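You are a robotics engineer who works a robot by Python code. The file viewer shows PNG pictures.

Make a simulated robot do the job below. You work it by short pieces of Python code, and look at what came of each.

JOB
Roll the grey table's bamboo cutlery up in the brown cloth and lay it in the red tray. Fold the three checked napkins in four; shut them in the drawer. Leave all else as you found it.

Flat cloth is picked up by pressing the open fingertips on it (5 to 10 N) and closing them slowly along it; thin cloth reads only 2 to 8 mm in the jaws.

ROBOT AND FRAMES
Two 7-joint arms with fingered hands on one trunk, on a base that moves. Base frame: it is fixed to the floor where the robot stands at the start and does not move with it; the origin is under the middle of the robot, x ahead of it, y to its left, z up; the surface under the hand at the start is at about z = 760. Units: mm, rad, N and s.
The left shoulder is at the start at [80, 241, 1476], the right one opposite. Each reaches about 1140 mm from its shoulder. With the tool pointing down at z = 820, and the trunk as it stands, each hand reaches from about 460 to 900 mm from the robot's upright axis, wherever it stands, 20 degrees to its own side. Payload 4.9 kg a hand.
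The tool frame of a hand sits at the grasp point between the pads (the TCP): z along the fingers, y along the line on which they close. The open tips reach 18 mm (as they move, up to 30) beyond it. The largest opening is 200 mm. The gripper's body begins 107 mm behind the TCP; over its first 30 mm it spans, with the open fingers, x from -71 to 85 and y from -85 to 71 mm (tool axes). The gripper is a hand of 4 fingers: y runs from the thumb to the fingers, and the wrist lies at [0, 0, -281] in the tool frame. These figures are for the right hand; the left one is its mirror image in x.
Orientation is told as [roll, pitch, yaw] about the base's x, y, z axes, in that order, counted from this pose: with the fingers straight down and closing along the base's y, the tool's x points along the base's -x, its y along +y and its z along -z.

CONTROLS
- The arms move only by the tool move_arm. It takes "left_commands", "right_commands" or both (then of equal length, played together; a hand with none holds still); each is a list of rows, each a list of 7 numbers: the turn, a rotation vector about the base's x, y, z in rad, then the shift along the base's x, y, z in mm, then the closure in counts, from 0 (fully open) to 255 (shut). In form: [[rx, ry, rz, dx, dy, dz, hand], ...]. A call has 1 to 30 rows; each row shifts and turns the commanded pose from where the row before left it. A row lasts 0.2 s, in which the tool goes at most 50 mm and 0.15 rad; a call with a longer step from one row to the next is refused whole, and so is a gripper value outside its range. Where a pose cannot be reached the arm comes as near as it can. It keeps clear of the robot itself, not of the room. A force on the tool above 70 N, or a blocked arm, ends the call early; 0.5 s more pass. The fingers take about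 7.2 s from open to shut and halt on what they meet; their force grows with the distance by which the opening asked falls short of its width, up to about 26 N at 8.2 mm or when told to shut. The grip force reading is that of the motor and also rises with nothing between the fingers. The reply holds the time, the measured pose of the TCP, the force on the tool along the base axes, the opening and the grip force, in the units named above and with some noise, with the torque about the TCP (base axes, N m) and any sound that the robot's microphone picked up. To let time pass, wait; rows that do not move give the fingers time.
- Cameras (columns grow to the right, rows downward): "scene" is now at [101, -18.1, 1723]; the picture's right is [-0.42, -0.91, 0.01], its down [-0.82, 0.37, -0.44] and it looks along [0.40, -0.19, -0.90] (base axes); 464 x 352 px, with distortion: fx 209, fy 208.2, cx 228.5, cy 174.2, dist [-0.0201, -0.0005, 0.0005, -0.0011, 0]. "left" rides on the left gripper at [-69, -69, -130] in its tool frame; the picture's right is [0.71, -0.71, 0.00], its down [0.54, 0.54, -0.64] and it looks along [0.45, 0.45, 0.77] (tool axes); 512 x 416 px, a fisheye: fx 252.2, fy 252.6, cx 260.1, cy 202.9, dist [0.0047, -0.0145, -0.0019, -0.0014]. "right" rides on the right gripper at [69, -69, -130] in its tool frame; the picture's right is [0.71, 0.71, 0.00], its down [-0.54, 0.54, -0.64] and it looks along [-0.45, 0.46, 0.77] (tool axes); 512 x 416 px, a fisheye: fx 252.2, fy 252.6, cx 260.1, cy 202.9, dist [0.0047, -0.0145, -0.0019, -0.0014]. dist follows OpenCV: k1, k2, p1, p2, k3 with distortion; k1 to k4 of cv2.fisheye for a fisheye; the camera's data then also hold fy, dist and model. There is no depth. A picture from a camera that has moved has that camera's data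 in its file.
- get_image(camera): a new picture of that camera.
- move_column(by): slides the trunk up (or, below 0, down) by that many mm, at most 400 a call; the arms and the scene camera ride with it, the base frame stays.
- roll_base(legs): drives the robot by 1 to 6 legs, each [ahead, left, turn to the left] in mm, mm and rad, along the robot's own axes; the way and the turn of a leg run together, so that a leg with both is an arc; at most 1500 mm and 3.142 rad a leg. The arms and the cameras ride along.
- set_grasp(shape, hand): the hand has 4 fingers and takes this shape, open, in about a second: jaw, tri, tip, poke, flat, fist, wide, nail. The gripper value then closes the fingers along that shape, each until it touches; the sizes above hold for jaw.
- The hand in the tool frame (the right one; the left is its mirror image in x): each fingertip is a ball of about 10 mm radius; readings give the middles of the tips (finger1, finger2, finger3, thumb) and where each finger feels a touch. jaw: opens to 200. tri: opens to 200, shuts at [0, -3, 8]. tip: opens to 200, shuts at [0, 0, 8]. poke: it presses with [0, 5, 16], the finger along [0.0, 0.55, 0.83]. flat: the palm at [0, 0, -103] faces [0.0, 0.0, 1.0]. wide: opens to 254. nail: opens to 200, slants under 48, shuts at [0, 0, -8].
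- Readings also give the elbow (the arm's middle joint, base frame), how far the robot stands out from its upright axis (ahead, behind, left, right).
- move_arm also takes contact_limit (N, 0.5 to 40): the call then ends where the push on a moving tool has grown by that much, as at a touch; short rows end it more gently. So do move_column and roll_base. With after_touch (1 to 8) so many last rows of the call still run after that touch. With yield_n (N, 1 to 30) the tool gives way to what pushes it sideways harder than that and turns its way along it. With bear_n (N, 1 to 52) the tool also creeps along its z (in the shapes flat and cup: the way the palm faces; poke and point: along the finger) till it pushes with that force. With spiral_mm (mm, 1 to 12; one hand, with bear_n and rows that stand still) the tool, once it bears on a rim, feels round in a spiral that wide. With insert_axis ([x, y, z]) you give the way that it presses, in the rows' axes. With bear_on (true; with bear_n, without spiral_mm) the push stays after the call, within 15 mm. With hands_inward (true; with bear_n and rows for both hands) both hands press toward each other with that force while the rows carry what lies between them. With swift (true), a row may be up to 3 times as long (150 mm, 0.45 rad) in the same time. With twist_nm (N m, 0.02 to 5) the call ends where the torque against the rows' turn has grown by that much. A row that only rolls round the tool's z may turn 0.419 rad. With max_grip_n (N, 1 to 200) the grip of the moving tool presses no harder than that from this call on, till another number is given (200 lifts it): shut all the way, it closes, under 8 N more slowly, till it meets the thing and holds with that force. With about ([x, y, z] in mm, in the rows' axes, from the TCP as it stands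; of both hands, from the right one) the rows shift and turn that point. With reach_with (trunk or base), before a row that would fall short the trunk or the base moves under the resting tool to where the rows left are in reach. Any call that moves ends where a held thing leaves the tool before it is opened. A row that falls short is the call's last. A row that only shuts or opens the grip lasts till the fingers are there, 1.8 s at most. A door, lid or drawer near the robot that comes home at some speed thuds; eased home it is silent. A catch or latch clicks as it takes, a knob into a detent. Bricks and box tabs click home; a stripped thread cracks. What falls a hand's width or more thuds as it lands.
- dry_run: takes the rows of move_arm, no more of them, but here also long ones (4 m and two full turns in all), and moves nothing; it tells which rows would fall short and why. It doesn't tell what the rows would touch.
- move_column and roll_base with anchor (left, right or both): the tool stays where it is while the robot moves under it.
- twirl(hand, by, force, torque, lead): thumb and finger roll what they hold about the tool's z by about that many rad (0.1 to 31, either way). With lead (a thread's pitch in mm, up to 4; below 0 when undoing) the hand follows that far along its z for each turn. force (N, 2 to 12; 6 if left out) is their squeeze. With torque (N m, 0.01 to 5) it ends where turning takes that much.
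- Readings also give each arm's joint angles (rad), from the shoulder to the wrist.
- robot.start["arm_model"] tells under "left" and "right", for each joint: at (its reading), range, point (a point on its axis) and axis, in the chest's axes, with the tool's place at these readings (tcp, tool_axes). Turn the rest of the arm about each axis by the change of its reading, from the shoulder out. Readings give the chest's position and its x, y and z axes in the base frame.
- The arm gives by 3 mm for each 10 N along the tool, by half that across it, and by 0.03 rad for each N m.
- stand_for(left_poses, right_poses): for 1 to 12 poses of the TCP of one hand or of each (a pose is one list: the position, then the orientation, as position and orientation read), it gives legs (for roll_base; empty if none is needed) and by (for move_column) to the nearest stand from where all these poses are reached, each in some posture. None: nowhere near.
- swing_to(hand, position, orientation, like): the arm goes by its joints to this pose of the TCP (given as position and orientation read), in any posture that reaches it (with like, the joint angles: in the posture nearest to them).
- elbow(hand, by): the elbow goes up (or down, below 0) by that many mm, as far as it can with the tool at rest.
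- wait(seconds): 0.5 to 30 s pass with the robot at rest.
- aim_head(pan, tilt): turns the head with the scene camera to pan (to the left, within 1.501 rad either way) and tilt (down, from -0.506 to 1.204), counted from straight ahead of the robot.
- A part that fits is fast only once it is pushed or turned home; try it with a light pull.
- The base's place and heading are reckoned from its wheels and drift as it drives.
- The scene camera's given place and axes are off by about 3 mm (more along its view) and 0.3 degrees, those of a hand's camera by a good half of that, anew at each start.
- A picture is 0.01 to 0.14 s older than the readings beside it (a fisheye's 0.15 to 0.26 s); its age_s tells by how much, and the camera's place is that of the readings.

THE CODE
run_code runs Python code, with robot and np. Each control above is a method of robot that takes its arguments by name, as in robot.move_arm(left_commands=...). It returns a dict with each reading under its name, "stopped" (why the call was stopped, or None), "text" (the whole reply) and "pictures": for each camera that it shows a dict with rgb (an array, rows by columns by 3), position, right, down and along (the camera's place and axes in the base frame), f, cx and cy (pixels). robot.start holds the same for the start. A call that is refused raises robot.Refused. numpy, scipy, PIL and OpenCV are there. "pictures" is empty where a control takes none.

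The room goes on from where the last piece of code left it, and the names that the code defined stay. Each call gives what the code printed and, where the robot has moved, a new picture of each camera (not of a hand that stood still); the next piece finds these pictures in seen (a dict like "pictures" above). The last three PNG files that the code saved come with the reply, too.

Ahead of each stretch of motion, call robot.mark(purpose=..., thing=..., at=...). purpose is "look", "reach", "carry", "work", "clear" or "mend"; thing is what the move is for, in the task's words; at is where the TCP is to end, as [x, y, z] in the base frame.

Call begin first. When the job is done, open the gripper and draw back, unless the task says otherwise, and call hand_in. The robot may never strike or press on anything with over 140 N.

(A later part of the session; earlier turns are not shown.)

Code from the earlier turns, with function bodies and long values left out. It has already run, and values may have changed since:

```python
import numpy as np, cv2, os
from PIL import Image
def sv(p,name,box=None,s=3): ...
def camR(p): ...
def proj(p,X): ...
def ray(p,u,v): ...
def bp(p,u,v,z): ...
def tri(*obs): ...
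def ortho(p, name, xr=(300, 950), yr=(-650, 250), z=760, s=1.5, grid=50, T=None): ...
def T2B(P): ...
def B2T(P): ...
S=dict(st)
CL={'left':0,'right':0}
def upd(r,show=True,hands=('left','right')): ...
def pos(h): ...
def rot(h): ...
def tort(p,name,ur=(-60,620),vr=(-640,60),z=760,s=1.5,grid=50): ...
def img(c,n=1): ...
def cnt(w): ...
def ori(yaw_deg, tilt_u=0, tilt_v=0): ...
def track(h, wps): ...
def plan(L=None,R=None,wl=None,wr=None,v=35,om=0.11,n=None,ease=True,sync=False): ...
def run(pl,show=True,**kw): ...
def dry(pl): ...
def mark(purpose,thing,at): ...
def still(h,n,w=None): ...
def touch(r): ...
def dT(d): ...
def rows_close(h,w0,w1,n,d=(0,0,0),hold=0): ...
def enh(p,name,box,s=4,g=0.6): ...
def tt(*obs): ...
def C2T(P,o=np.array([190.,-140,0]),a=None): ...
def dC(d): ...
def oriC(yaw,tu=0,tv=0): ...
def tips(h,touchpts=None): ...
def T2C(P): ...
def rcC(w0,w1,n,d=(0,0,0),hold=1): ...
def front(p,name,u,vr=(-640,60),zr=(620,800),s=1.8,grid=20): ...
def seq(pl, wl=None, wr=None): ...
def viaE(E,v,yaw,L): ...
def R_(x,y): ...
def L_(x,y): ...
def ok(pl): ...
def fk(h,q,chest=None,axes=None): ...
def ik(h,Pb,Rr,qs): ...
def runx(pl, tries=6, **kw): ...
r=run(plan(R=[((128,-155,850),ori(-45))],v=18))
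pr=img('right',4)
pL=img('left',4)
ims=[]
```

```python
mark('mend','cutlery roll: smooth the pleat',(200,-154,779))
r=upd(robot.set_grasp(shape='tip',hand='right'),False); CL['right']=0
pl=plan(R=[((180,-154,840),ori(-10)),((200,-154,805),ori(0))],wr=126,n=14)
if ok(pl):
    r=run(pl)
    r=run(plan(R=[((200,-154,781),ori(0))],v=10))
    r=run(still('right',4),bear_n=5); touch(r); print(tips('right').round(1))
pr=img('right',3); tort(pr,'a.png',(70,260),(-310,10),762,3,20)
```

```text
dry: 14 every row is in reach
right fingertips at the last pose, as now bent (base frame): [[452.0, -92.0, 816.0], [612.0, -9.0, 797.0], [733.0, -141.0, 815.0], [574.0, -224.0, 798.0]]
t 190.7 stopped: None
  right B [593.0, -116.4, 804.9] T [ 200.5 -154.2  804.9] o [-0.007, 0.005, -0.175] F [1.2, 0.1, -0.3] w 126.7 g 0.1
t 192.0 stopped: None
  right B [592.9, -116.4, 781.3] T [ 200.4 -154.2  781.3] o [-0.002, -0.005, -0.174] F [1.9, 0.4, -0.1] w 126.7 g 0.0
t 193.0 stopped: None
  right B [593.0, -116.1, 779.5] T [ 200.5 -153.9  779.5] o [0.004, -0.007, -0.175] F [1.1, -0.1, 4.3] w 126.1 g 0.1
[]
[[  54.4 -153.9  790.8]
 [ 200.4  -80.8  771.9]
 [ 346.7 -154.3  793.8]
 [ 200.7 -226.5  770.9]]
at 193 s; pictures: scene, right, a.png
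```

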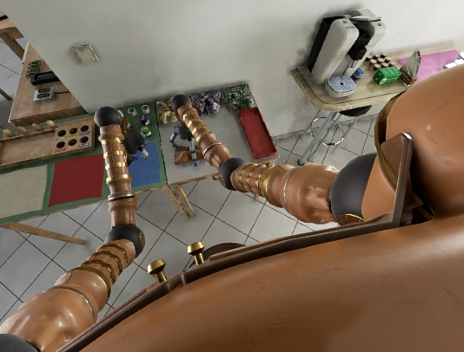

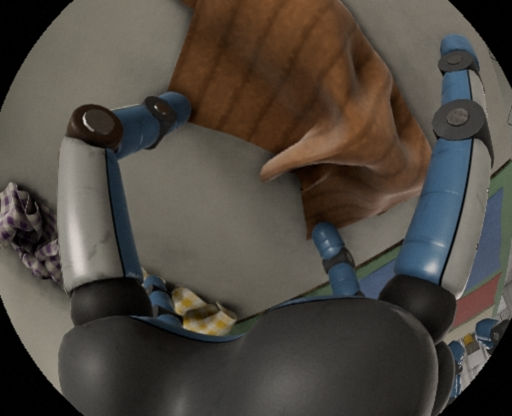

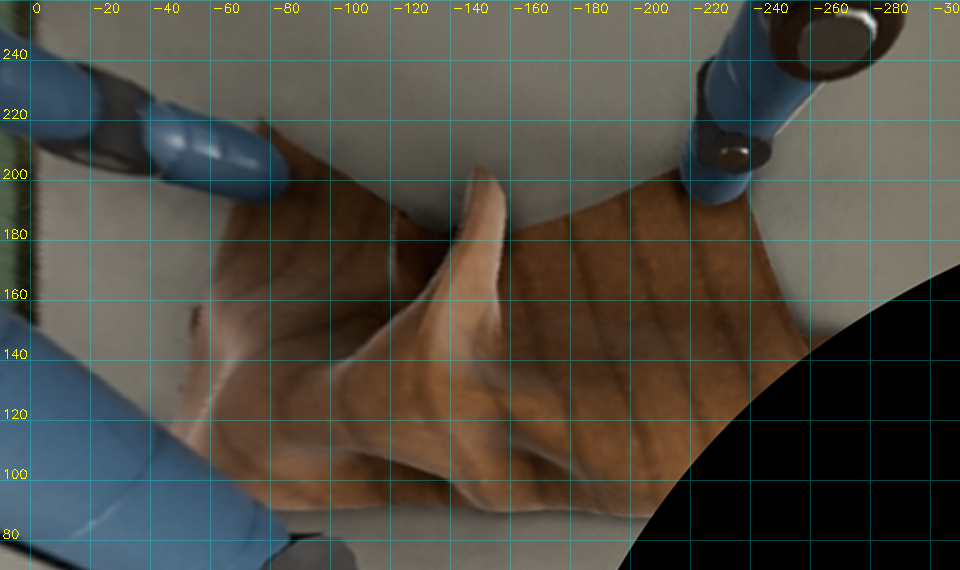

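```python
r=runx({'right_commands':rows_close('right',126,200,16,(10,3,0),1)},bear_n=5); touch(r); print(tips('right').round(1))
pr=img('right',3); pL=img('left',3); tort(pr,'a.png',(70,260),(-310,10),762,3,20); enh(pL,'b.png',(0,60,200,220),6,0.8)
```

```text
t 197.3 stopped: None
  right B [602.6, -115.1, 778.2] T [ 209.8 -151.2  778.2] o [-0.002, -0.007, -0.176] F [0.2, -2.2, 5.7] w 200.0 g 0.0
[]
[[  63.7 -151.1  789.5]
 [ 210.5  -41.   769.2]
 [ 356.  -151.8  792.5]
 [ 209.8 -260.6  770.3]]
at 197 s; pictures: scene, right, a.png, b.png
```

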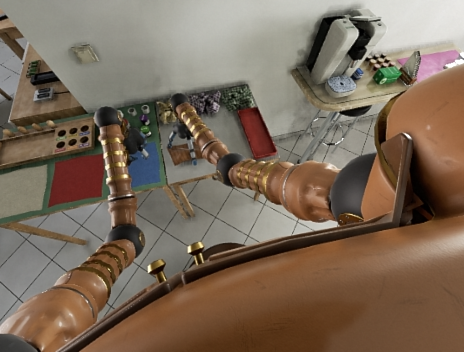

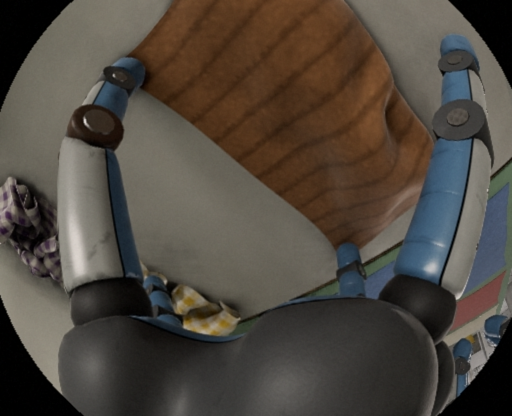

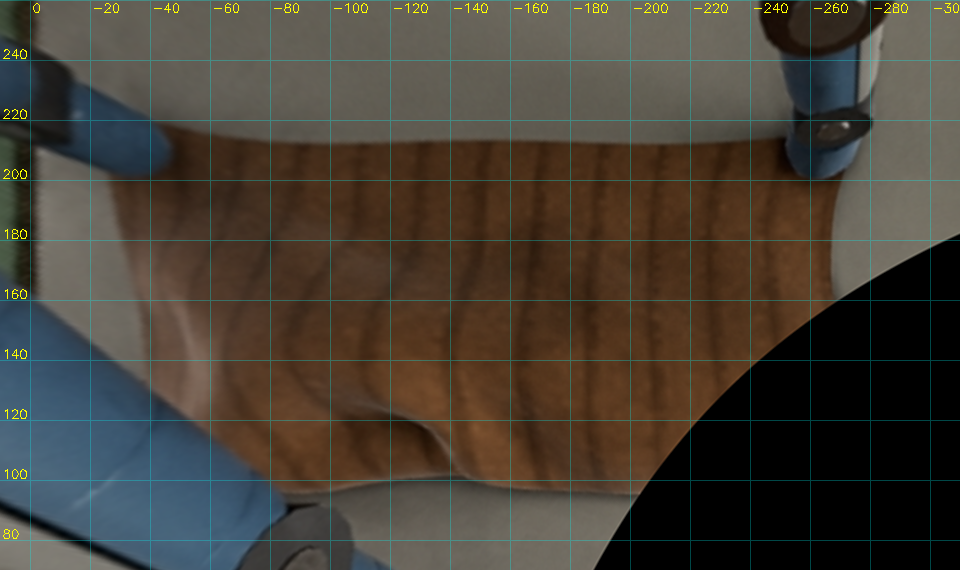

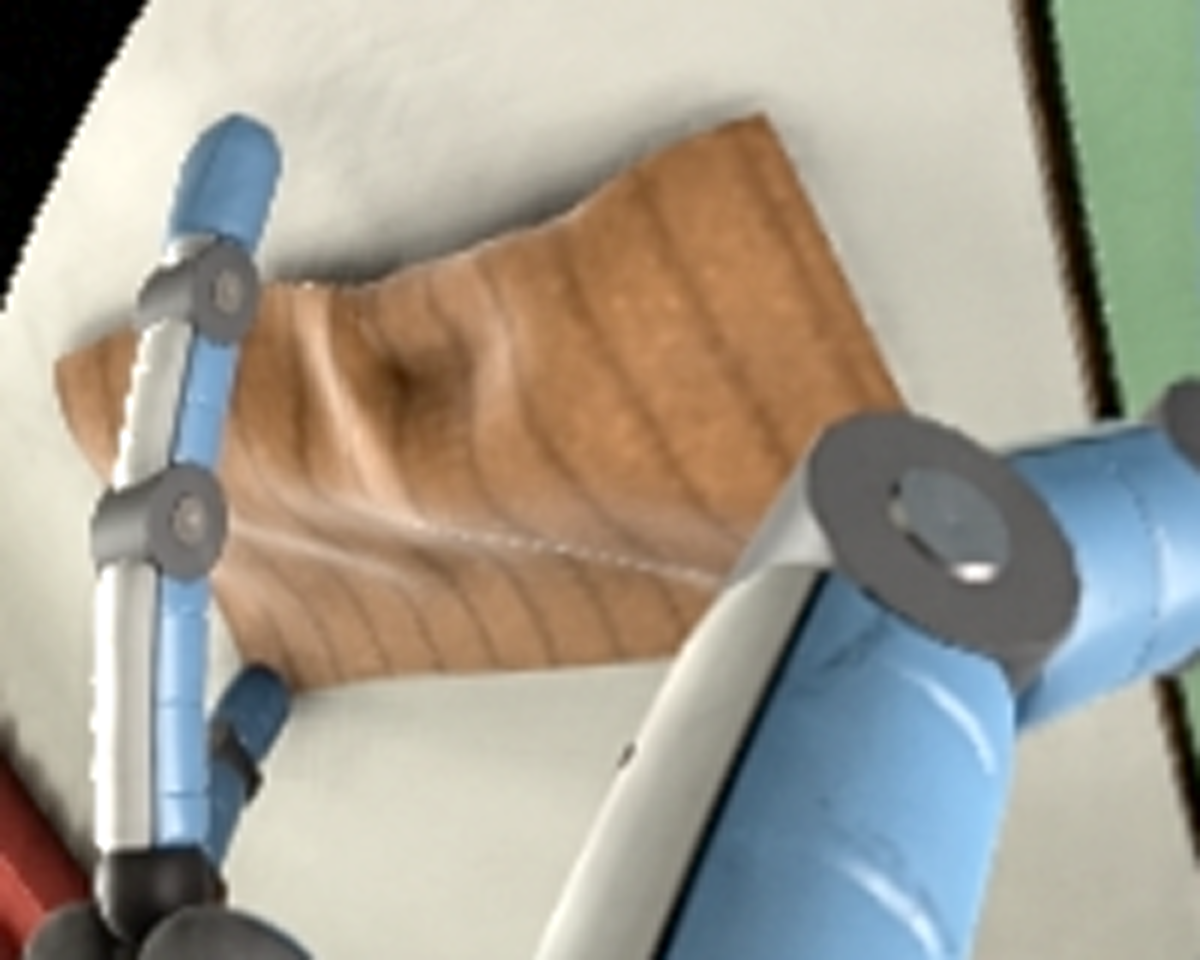

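```python
r=run({'right_commands':[[0,0,0]+dT((2.8,0,0))+[0]]*5},bear_n=5)
mark('reach','cutlery roll',(133,-155,835))
pl=plan(R=[((220,-151,815),ori(0)),((170,-153,850),ori(-40)),((133,-155,835),ori(-90))],wr=84,n=22)
if ok(pl): r=run(pl)
pr=img('right',4);pL=img('left',4)
ims=[]
for z in (761,775,790):
    ims.append(np.hstack([tort(pr,None,(70,250),(-310,10),z,2.2,20),tort(pL,None,(70,250),(-310,10),z,2.2,20)]))
Image.fromarray(np.vstack(ims)).save('c.png')
enh(pL,'b.png',(0,60,200,220),6,0.8)
```

```text
t 198.8 stopped: None
  right B [615.3, -117.0, 777.7] T [ 222.6 -150.9  777.7] o [-0.002, -0.005, -0.174] F [0.2, -1.0, 4.9] w 199.7 g 0.1
dry: 22 every row is in reach
right fingertips at the last pose, as now bent (base frame): [[552.0, 38.0, 846.0], [636.0, -125.0, 826.0], [502.0, -249.0, 846.0], [419.0, -87.0, 825.0]]
t 203.7 stopped: None
  right B [526.8, -105.2, 833.4] T [ 133.4 -154.5  833.4] o [0.005, -0.005, -1.738] F [0.6, -0.5, -1.7] w 85.1 g 0.1
at 204 s; pictures: scene, right, c.png, b.png
```

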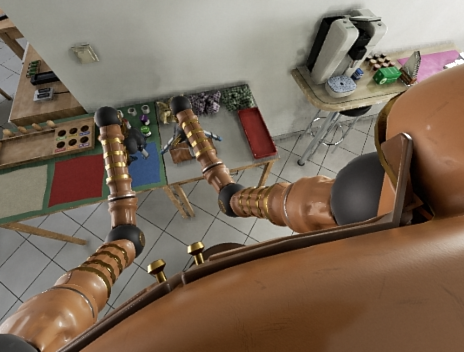

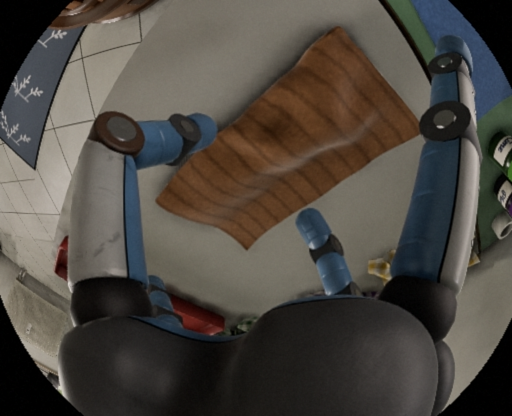

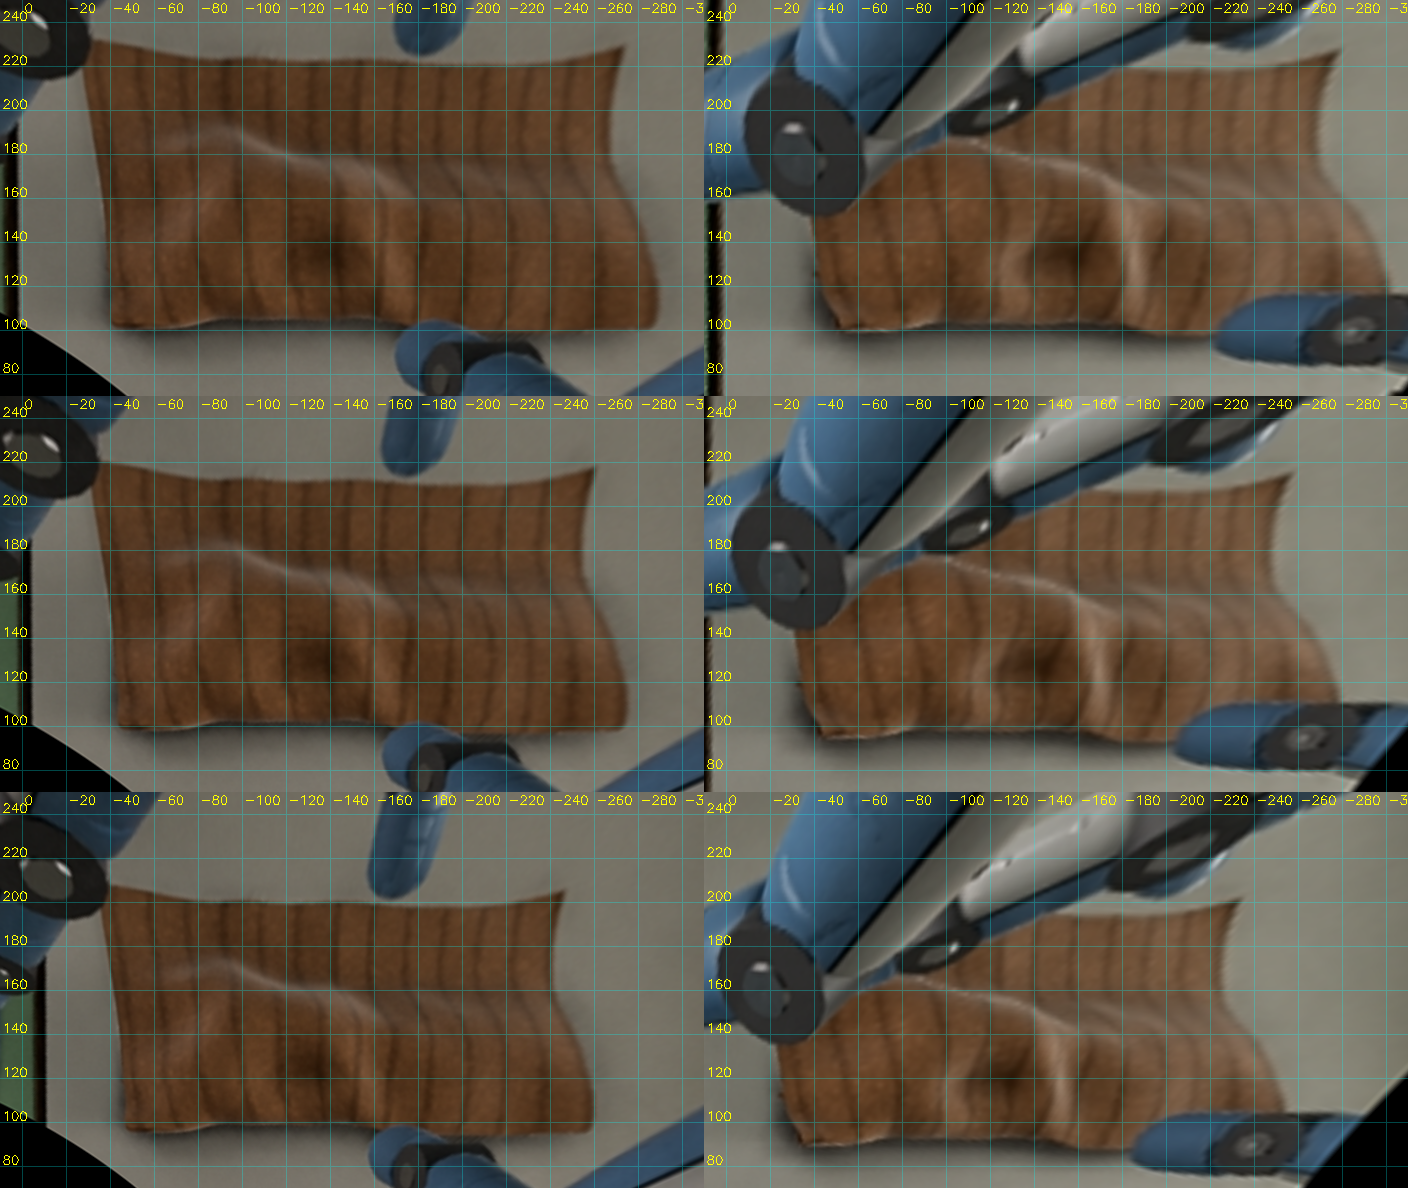

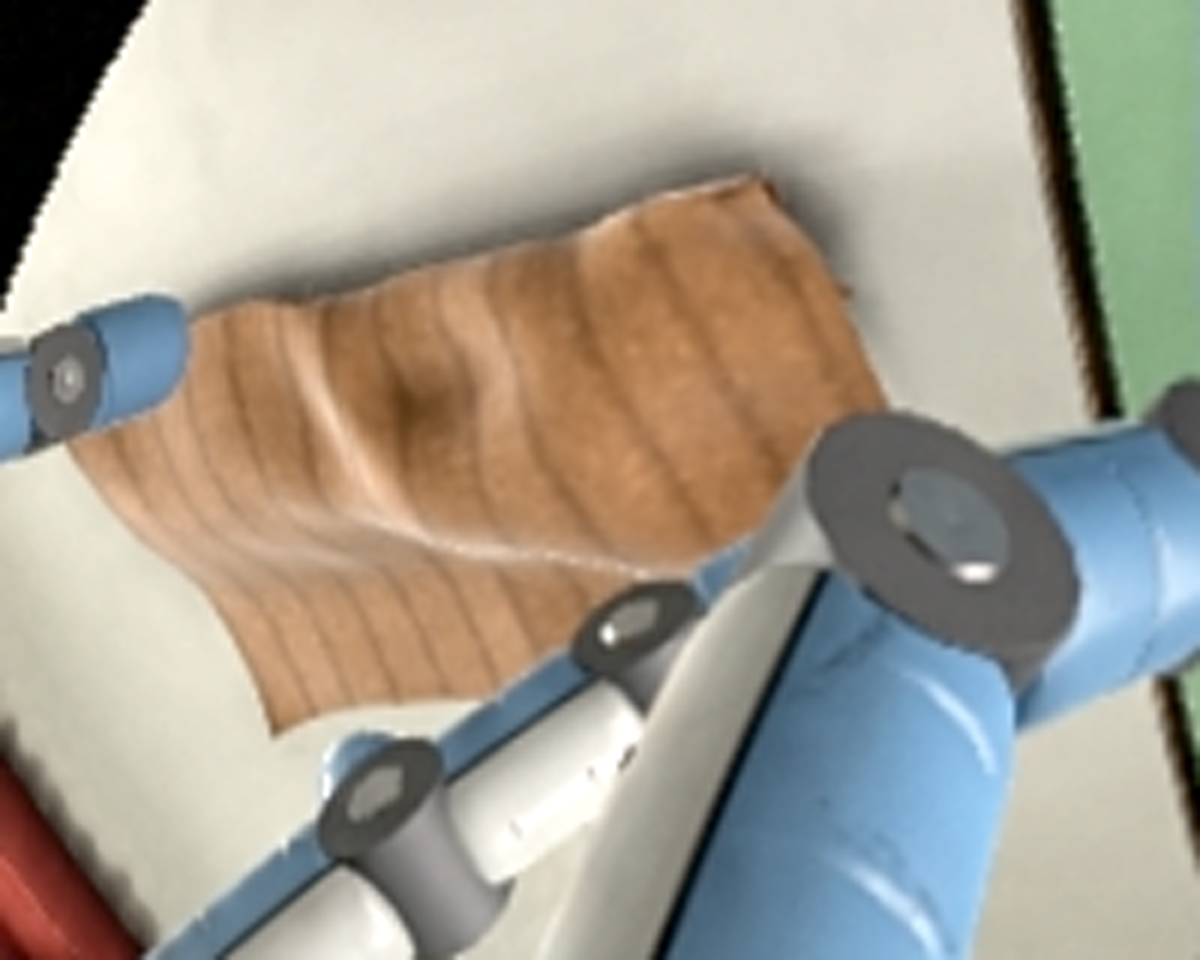

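```python
mark('reach','cutlery roll',(131,-160,779))
r=run(plan(R=[((131,-160,800),ori(-90)),((131,-160,781),ori(-90))],wr=70,v=12))
r=run(still('right',4),bear_n=7); touch(r); print(tips('right').round(1))
r=runx({'right_commands':rows_close('right',70,20,12,(0,0,-1.5),3)},bear_n=7,max_grip_n=8); touch(r); print(tips('right').round(1))
pr=img('right',3); pL=img('left',3); enh(pr,'a.png',(110,40,430,290),4,0.8); enh(pL,'b.png',(0,60,200,220),6,0.8)
```

```text
t 205.6 stopped: None
  right B [524.3, -110.3, 780.8] T [ 131.8 -160.   780.8] o [-0.003, 0.002, -1.745] F [0.1, 0.0, -0.9] w 69.0 g 0.1
t 206.5 stopped: None
  right B [524.4, -110.3, 779.2] T [ 131.9 -160.   779.2] o [-0.003, 0.003, -1.745] F [-1.3, -0.1, 8.1] w 70.0 g 0.0
['right_touch: [-, [-1.1, 43.1, 18.1], -, [-1.7, -46.8, 18.3]]']
[[ 131.8  -14.2  794.3]
 [ 175.7 -159.5  770.9]
 [ 131.7 -306.3  792.1]
 [  87.  -159.9  771.9]]
t 210.3 stopped: None
  right B [523.8, -109.9, 776.2] T [ 131.2 -159.7  776.2] o [-0.007, 0.002, -1.745] F [-1.9, 0.2, 6.9] w 44.6 g 7.6
['right_touch: [-, -, -, [-0.6, -26.9, 16.3]]']
[[ 131.8  -43.   771.1]
 [ 153.2 -159.4  772.5]
 [ 130.7 -276.4  770. ]
 [ 105.5 -159.5  771.9]]
at 210 s; pictures: scene, right, a.png, b.png
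```

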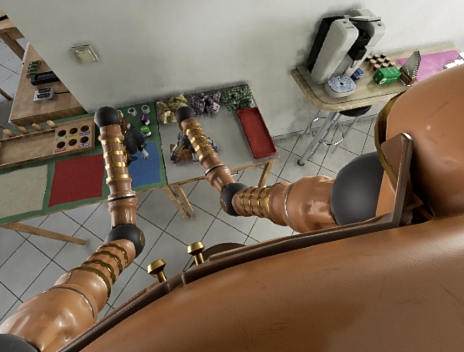

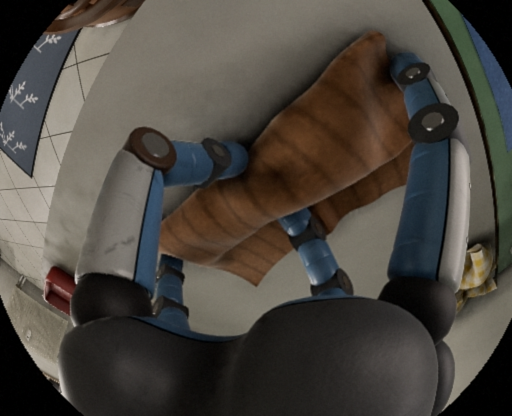

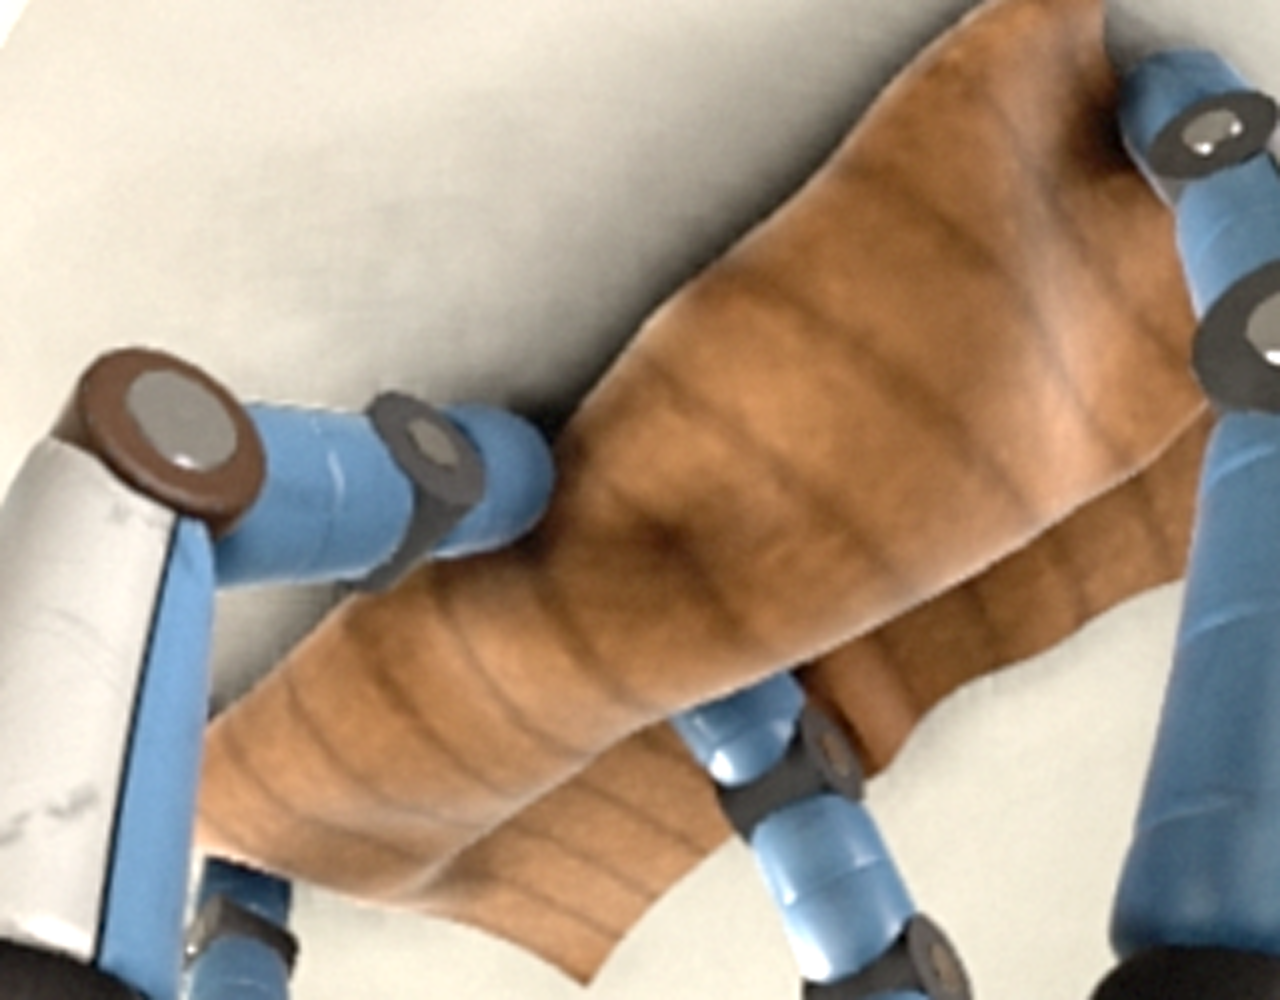

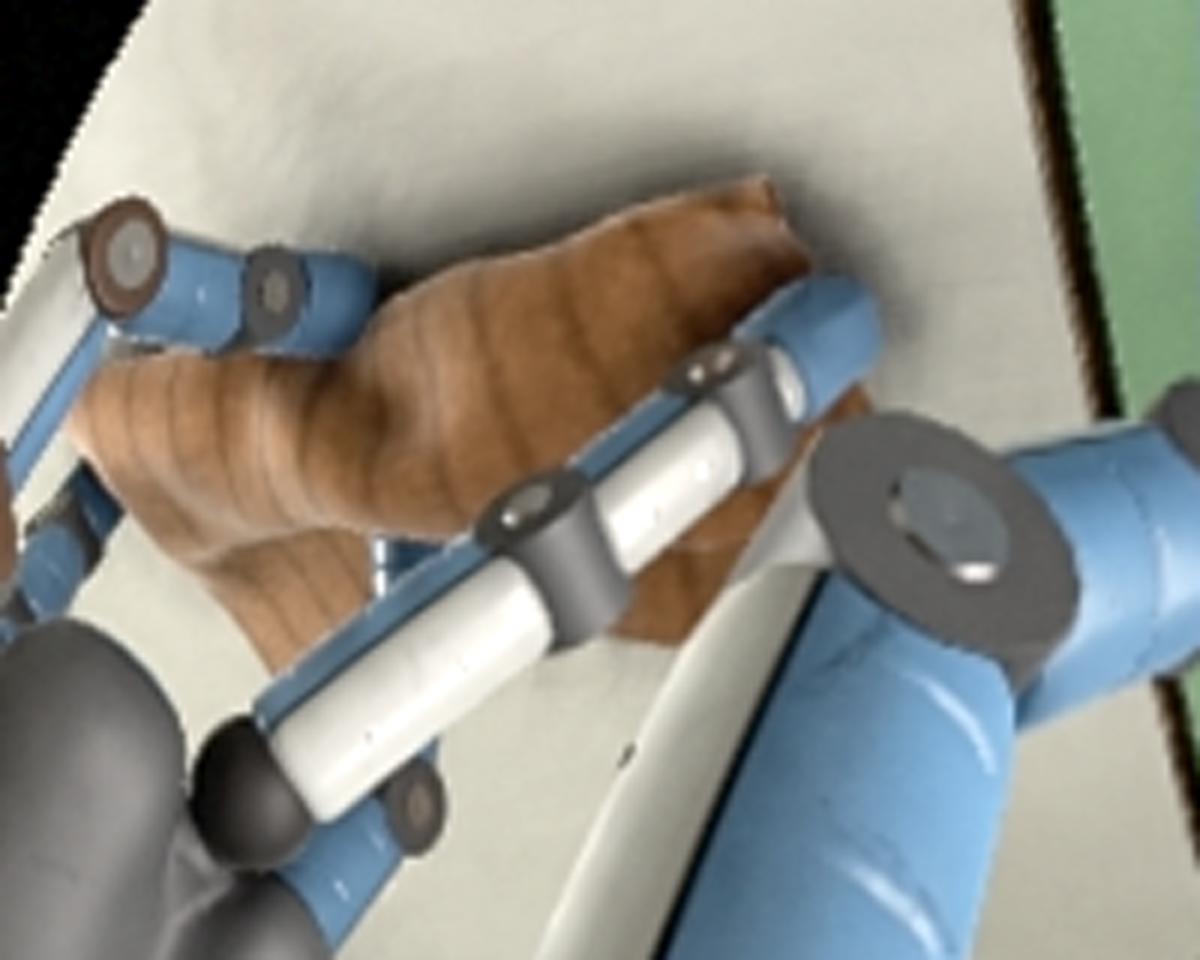

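```python
mark('carry','cutlery roll',(190,-520,786))
r=run({'right_commands':[[0,0,0,0,0,4,CL['right']]]*5}); touch(r); print(tips('right').round(1))
if not r['stopped'] and r['right_grasp_force']>5 and r['right_width']>36:
    r=run({'right_commands':[[0,0,0,0,0,7,CL['right']]]*6}); touch(r); print(tips('right').round(1))
pr=img('right',3); pL=img('left',3); enh(pr,'a.png',(110,10,430,290),4,0.8); enh(pL,'b.png',(0,60,200,240),6,0.8)
```

```text
t 211.9 stopped: None
  right B [524.0, -110.8, 792.8] T [ 131.6 -160.5  792.8] o [-0.003, 0.002, -1.745] F [-0.3, -0.5, -2.3] w 33.7 g 7.8
[]
[[ 132.2  -44.2  787.4]
 [ 149.6 -160.1  789. ]
 [ 131.3 -275.2  786.4]
 [ 111.1 -160.2  787.6]]
at 213 s; pictures: scene, right, a.png, b.png
```

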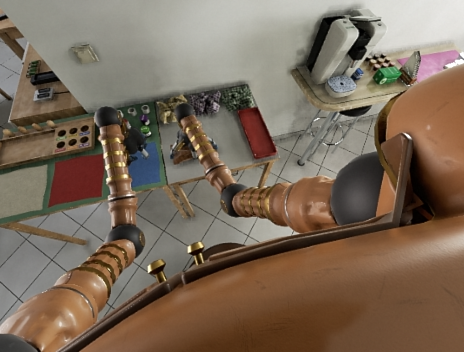

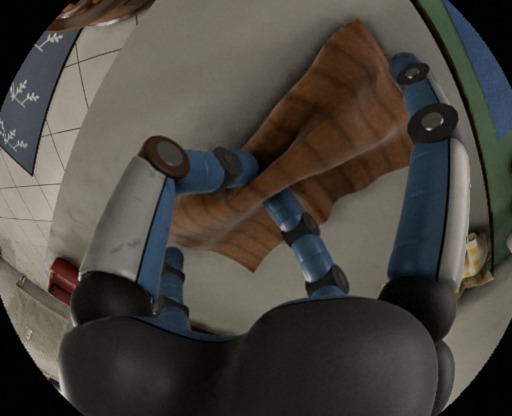

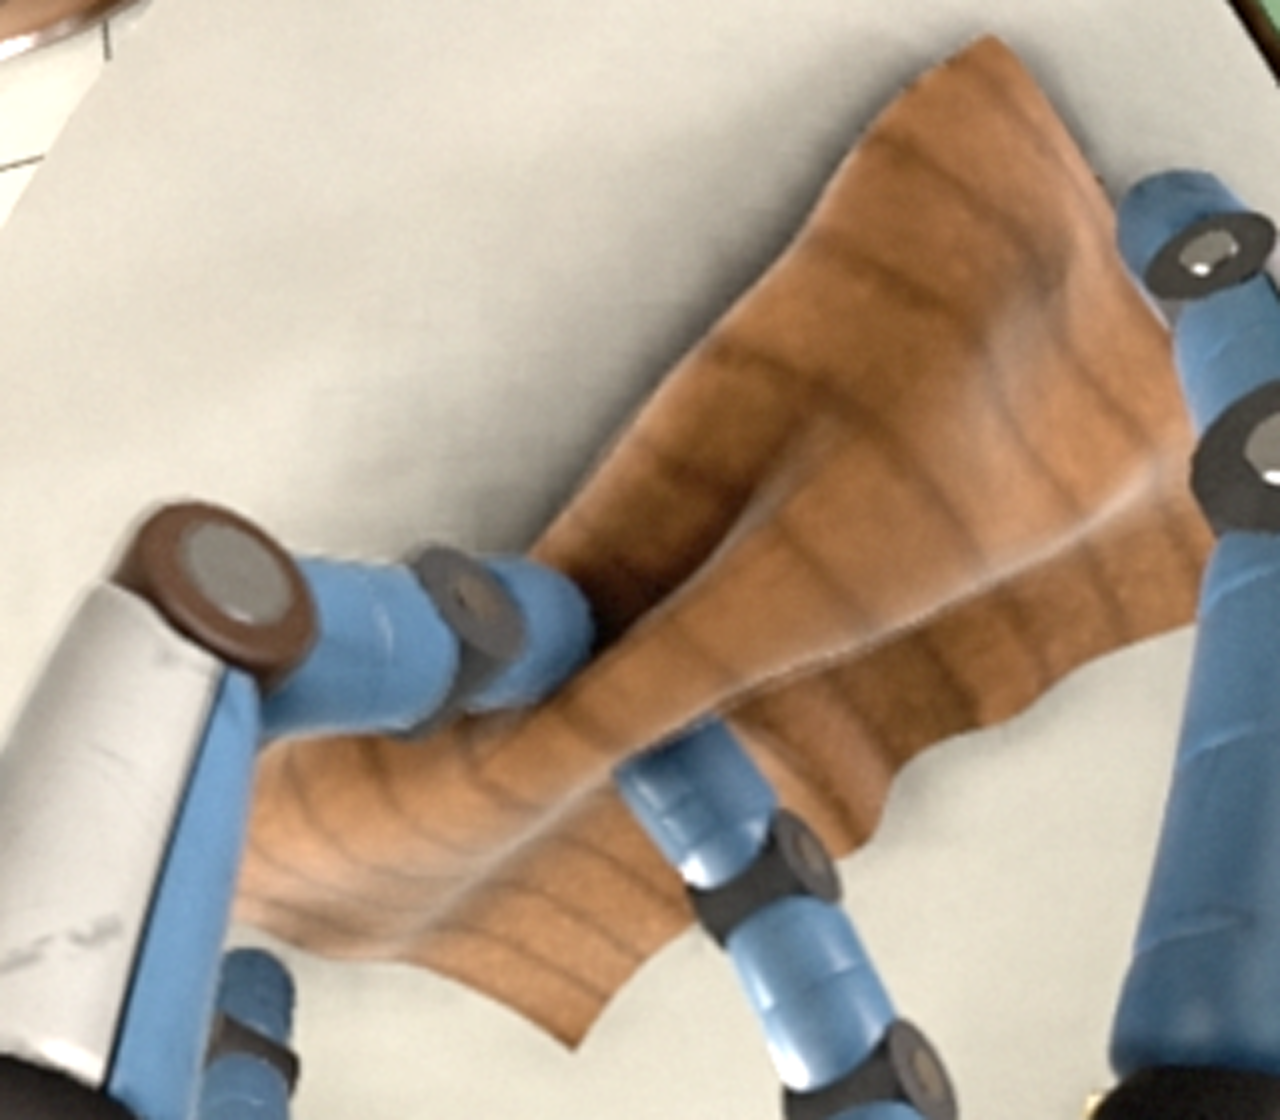

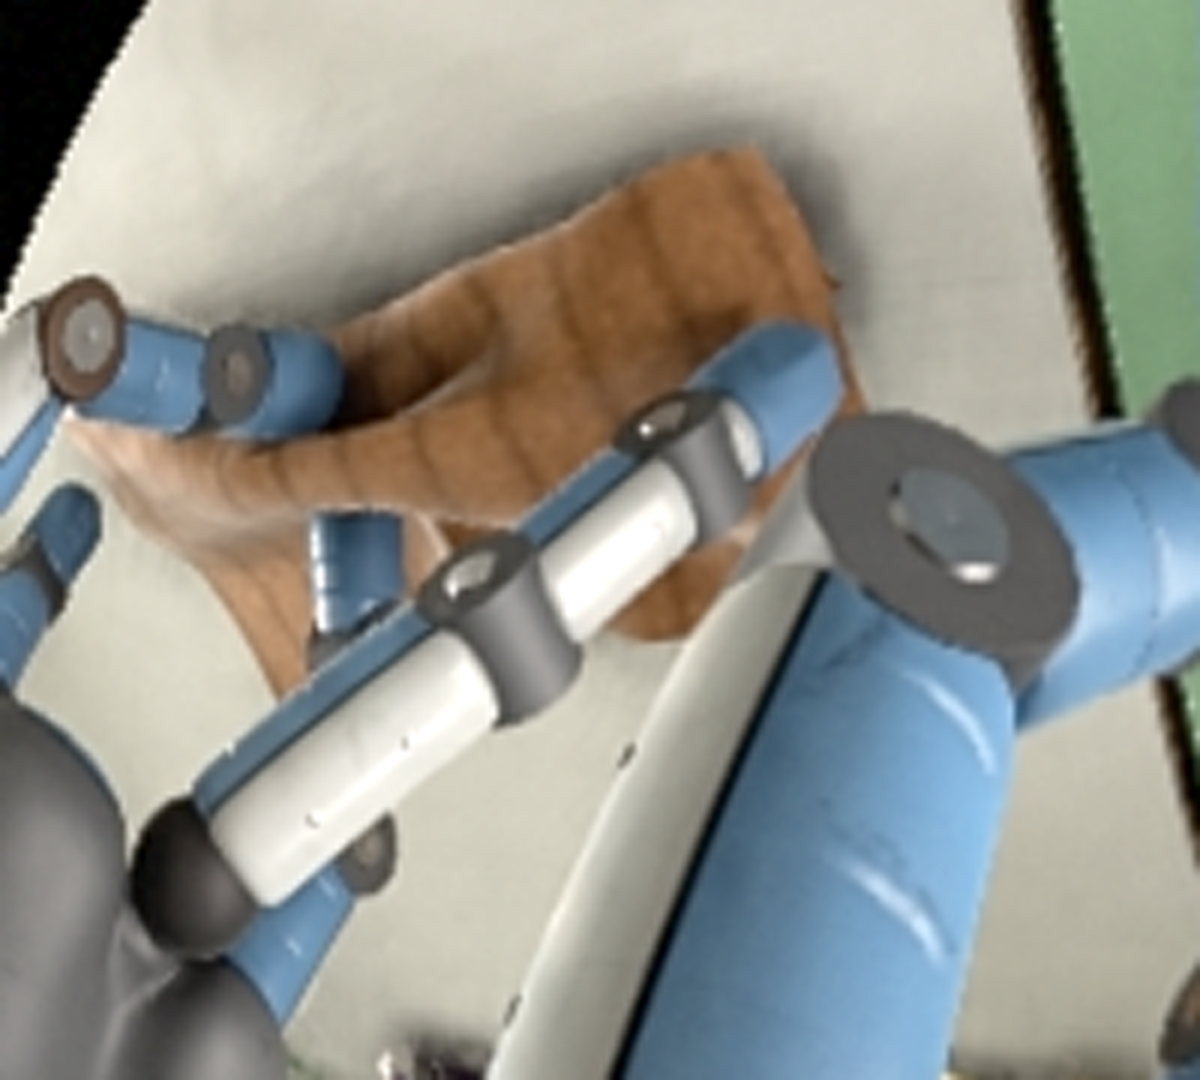

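```python
r=runx(still('right',2,0),max_grip_n=12); print(tips('right').round(1))
r=run({'right_commands':[[0,0,0,0,0,5,255]]*7}); touch(r); print(tips('right').round(1))
pr=img('right',3); pL=img('left',3); enh(pr,'a.png',(110,10,430,290),4,0.8); enh(pL,'b.png',(0,60,200,240),6,0.8)
```

```text
t 213.6 stopped: None
  right B [524.1, -110.6, 794.3] T [ 131.7 -160.3  794.3] o [-0.002, 0.002, -1.745] F [-0.9, -0.5, 0.6] w 23.8 g 5.4
[[ 131.6  -42.7  789.8]
 [ 144.3 -160.2  789.7]
 [ 132.3 -276.7  788.3]
 [ 117.  -159.9  789.5]]
t 215.8 stopped: None
  right B [523.9, -109.9, 828.1] T [ 131.3 -159.7  828.1] o [-0.002, 0.002, -1.745] F [1.1, -0.8, -3.7] w 18.2 g 11.8
[]
[[ 132.   -43.4  823.4]
 [ 141.7 -160.4  825.3]
 [ 131.6 -275.4  823.2]
 [ 120.7 -159.9  823.9]]
at 216 s; pictures: scene, right, a.png, b.png
```

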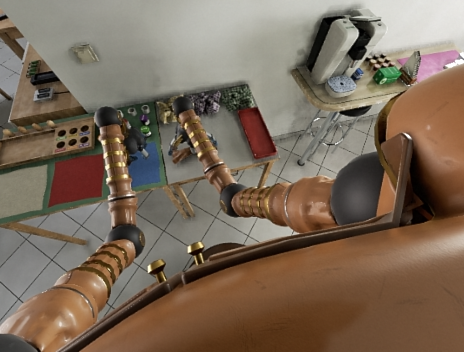

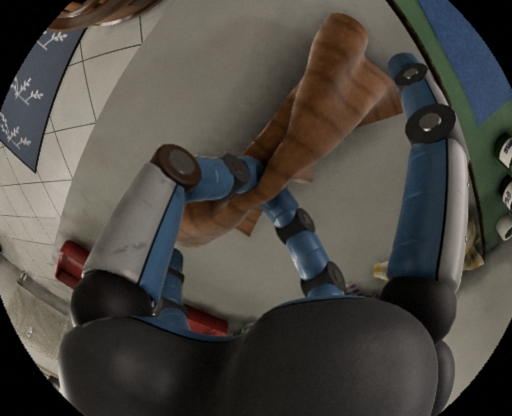

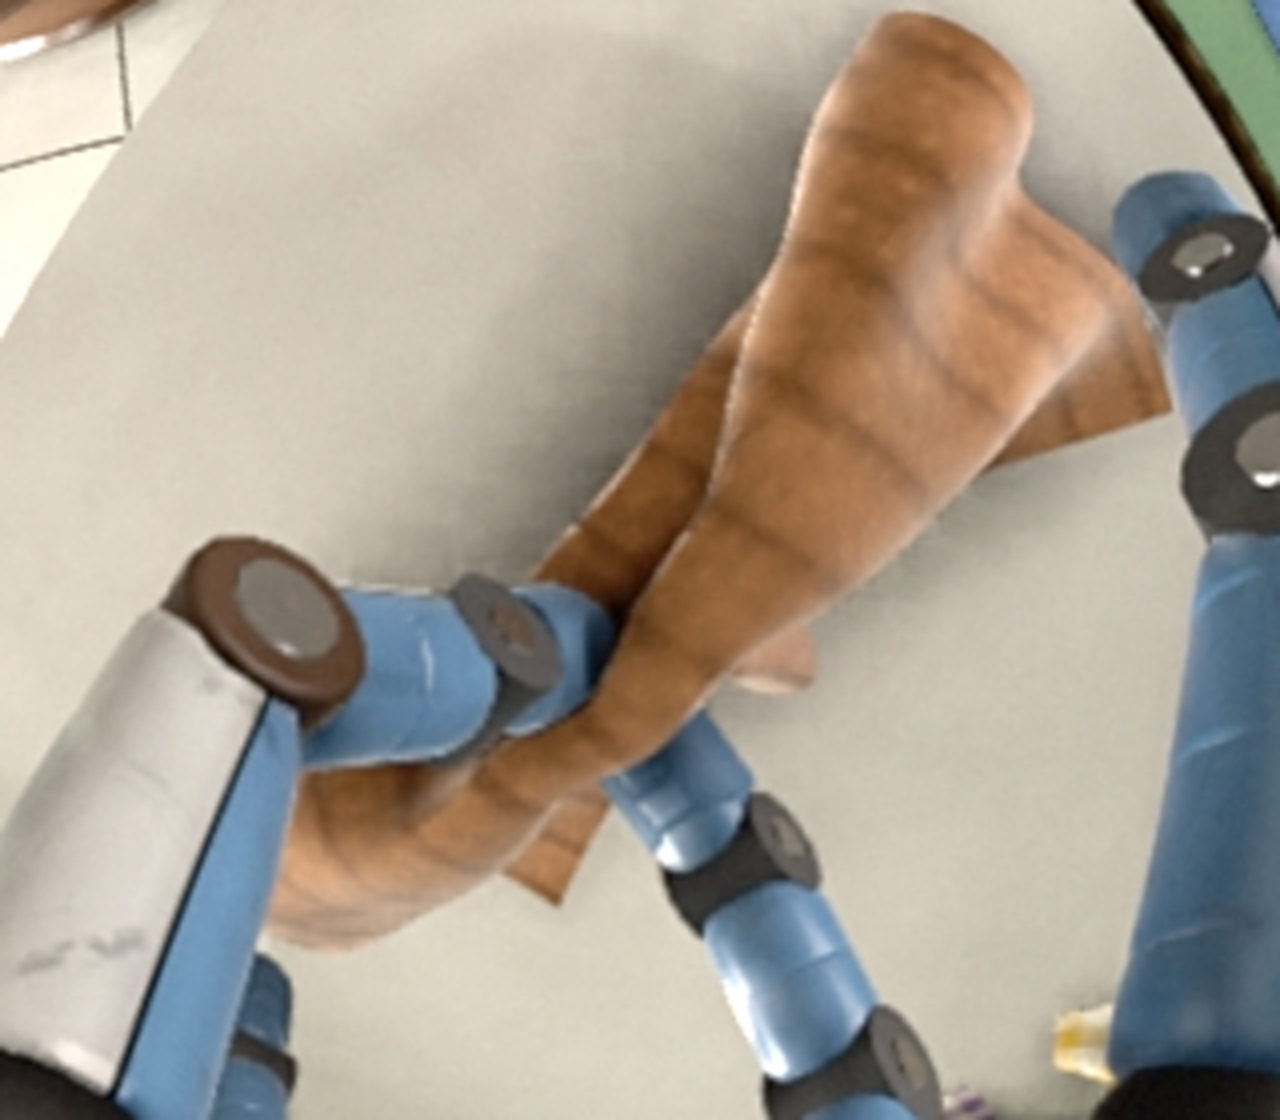

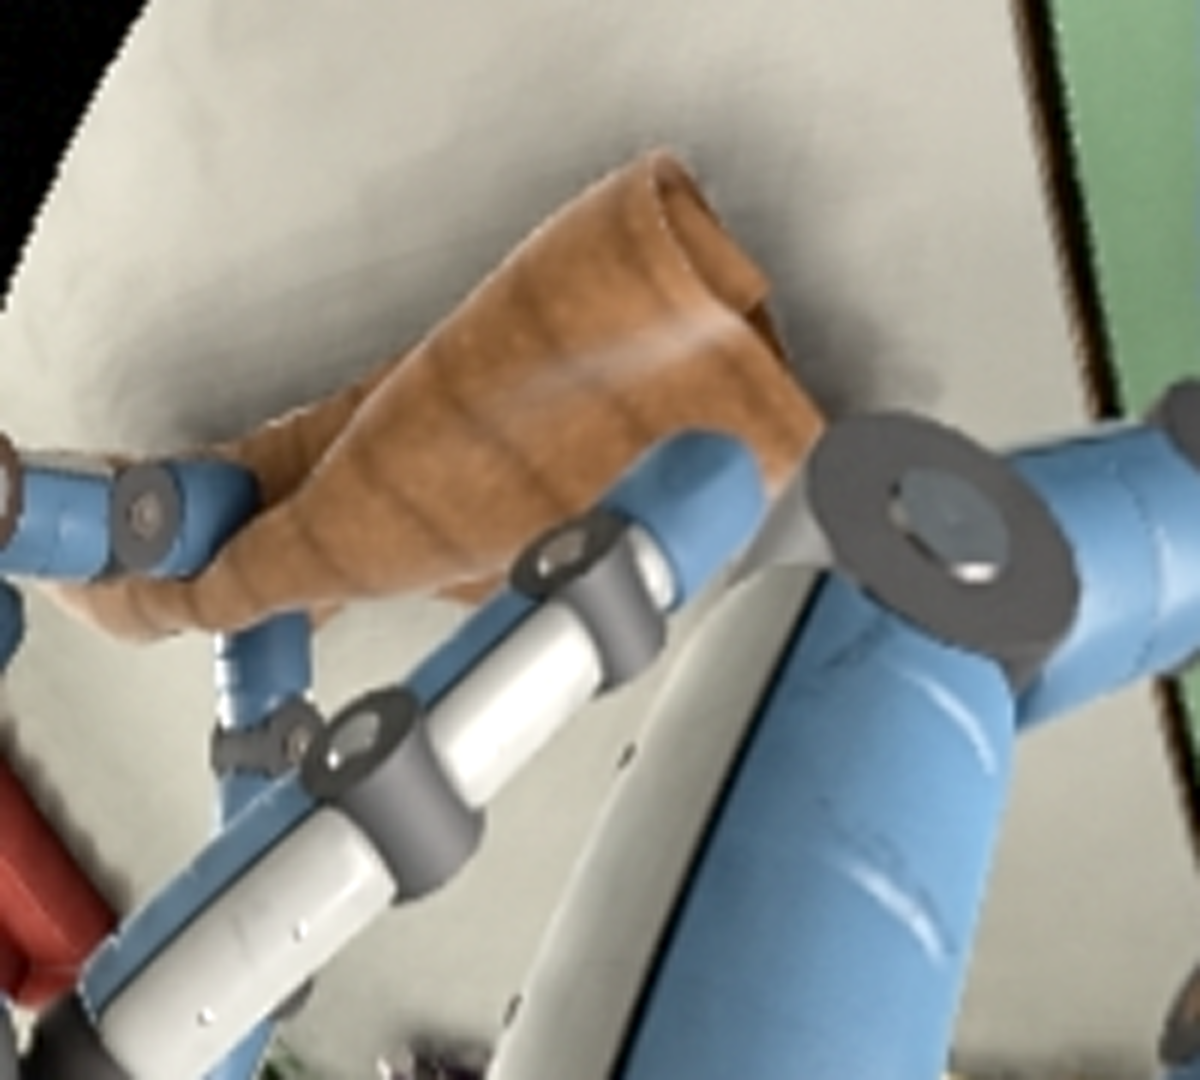

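```python
import inspect
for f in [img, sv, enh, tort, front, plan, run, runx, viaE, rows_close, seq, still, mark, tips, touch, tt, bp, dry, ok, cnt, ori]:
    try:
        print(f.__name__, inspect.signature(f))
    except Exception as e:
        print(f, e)
ps=img('scene',4); pl_=img('left',3); pr_=img('right',3)
print(type(ps), ps.keys())
from PIL import Image
Image.fromarray(ps['rgb'].astype(np.uint8)).resize((464*3,352*3),Image.LANCZOS).save('s.png')
Image.fromarray(pl_['rgb'].astype(np.uint8)).resize((1024,832),Image.LANCZOS).save('l.png')
Image.fromarray(pr_['rgb'].astype(np.uint8)).resize((1024,832),Image.LANCZOS).save('r.png')
print(S.keys())
```

```text
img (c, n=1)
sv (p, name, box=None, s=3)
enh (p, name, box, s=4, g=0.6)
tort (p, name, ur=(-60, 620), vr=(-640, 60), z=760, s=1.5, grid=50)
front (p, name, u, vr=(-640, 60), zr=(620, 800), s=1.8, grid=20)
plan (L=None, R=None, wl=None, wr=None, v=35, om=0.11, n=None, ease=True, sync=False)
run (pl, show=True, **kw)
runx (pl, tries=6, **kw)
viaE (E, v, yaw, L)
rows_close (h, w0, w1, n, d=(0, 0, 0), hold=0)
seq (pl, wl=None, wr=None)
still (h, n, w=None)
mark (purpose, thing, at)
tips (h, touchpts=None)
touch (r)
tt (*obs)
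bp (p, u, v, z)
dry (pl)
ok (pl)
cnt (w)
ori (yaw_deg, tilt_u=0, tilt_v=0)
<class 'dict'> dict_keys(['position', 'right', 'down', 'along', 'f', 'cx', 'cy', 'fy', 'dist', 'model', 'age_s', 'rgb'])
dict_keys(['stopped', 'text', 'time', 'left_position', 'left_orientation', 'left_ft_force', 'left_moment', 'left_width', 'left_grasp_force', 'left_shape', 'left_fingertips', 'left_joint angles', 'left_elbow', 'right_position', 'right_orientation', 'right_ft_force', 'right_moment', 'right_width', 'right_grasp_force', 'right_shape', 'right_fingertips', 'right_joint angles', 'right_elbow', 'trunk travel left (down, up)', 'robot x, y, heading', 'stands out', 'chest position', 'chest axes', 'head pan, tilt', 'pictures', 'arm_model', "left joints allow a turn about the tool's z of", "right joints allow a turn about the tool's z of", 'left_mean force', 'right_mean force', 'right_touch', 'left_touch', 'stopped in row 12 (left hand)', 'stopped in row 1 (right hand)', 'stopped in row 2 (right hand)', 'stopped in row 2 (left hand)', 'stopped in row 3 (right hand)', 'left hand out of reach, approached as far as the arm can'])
at 216 s; pictures: s.png, l.png, r.png
```

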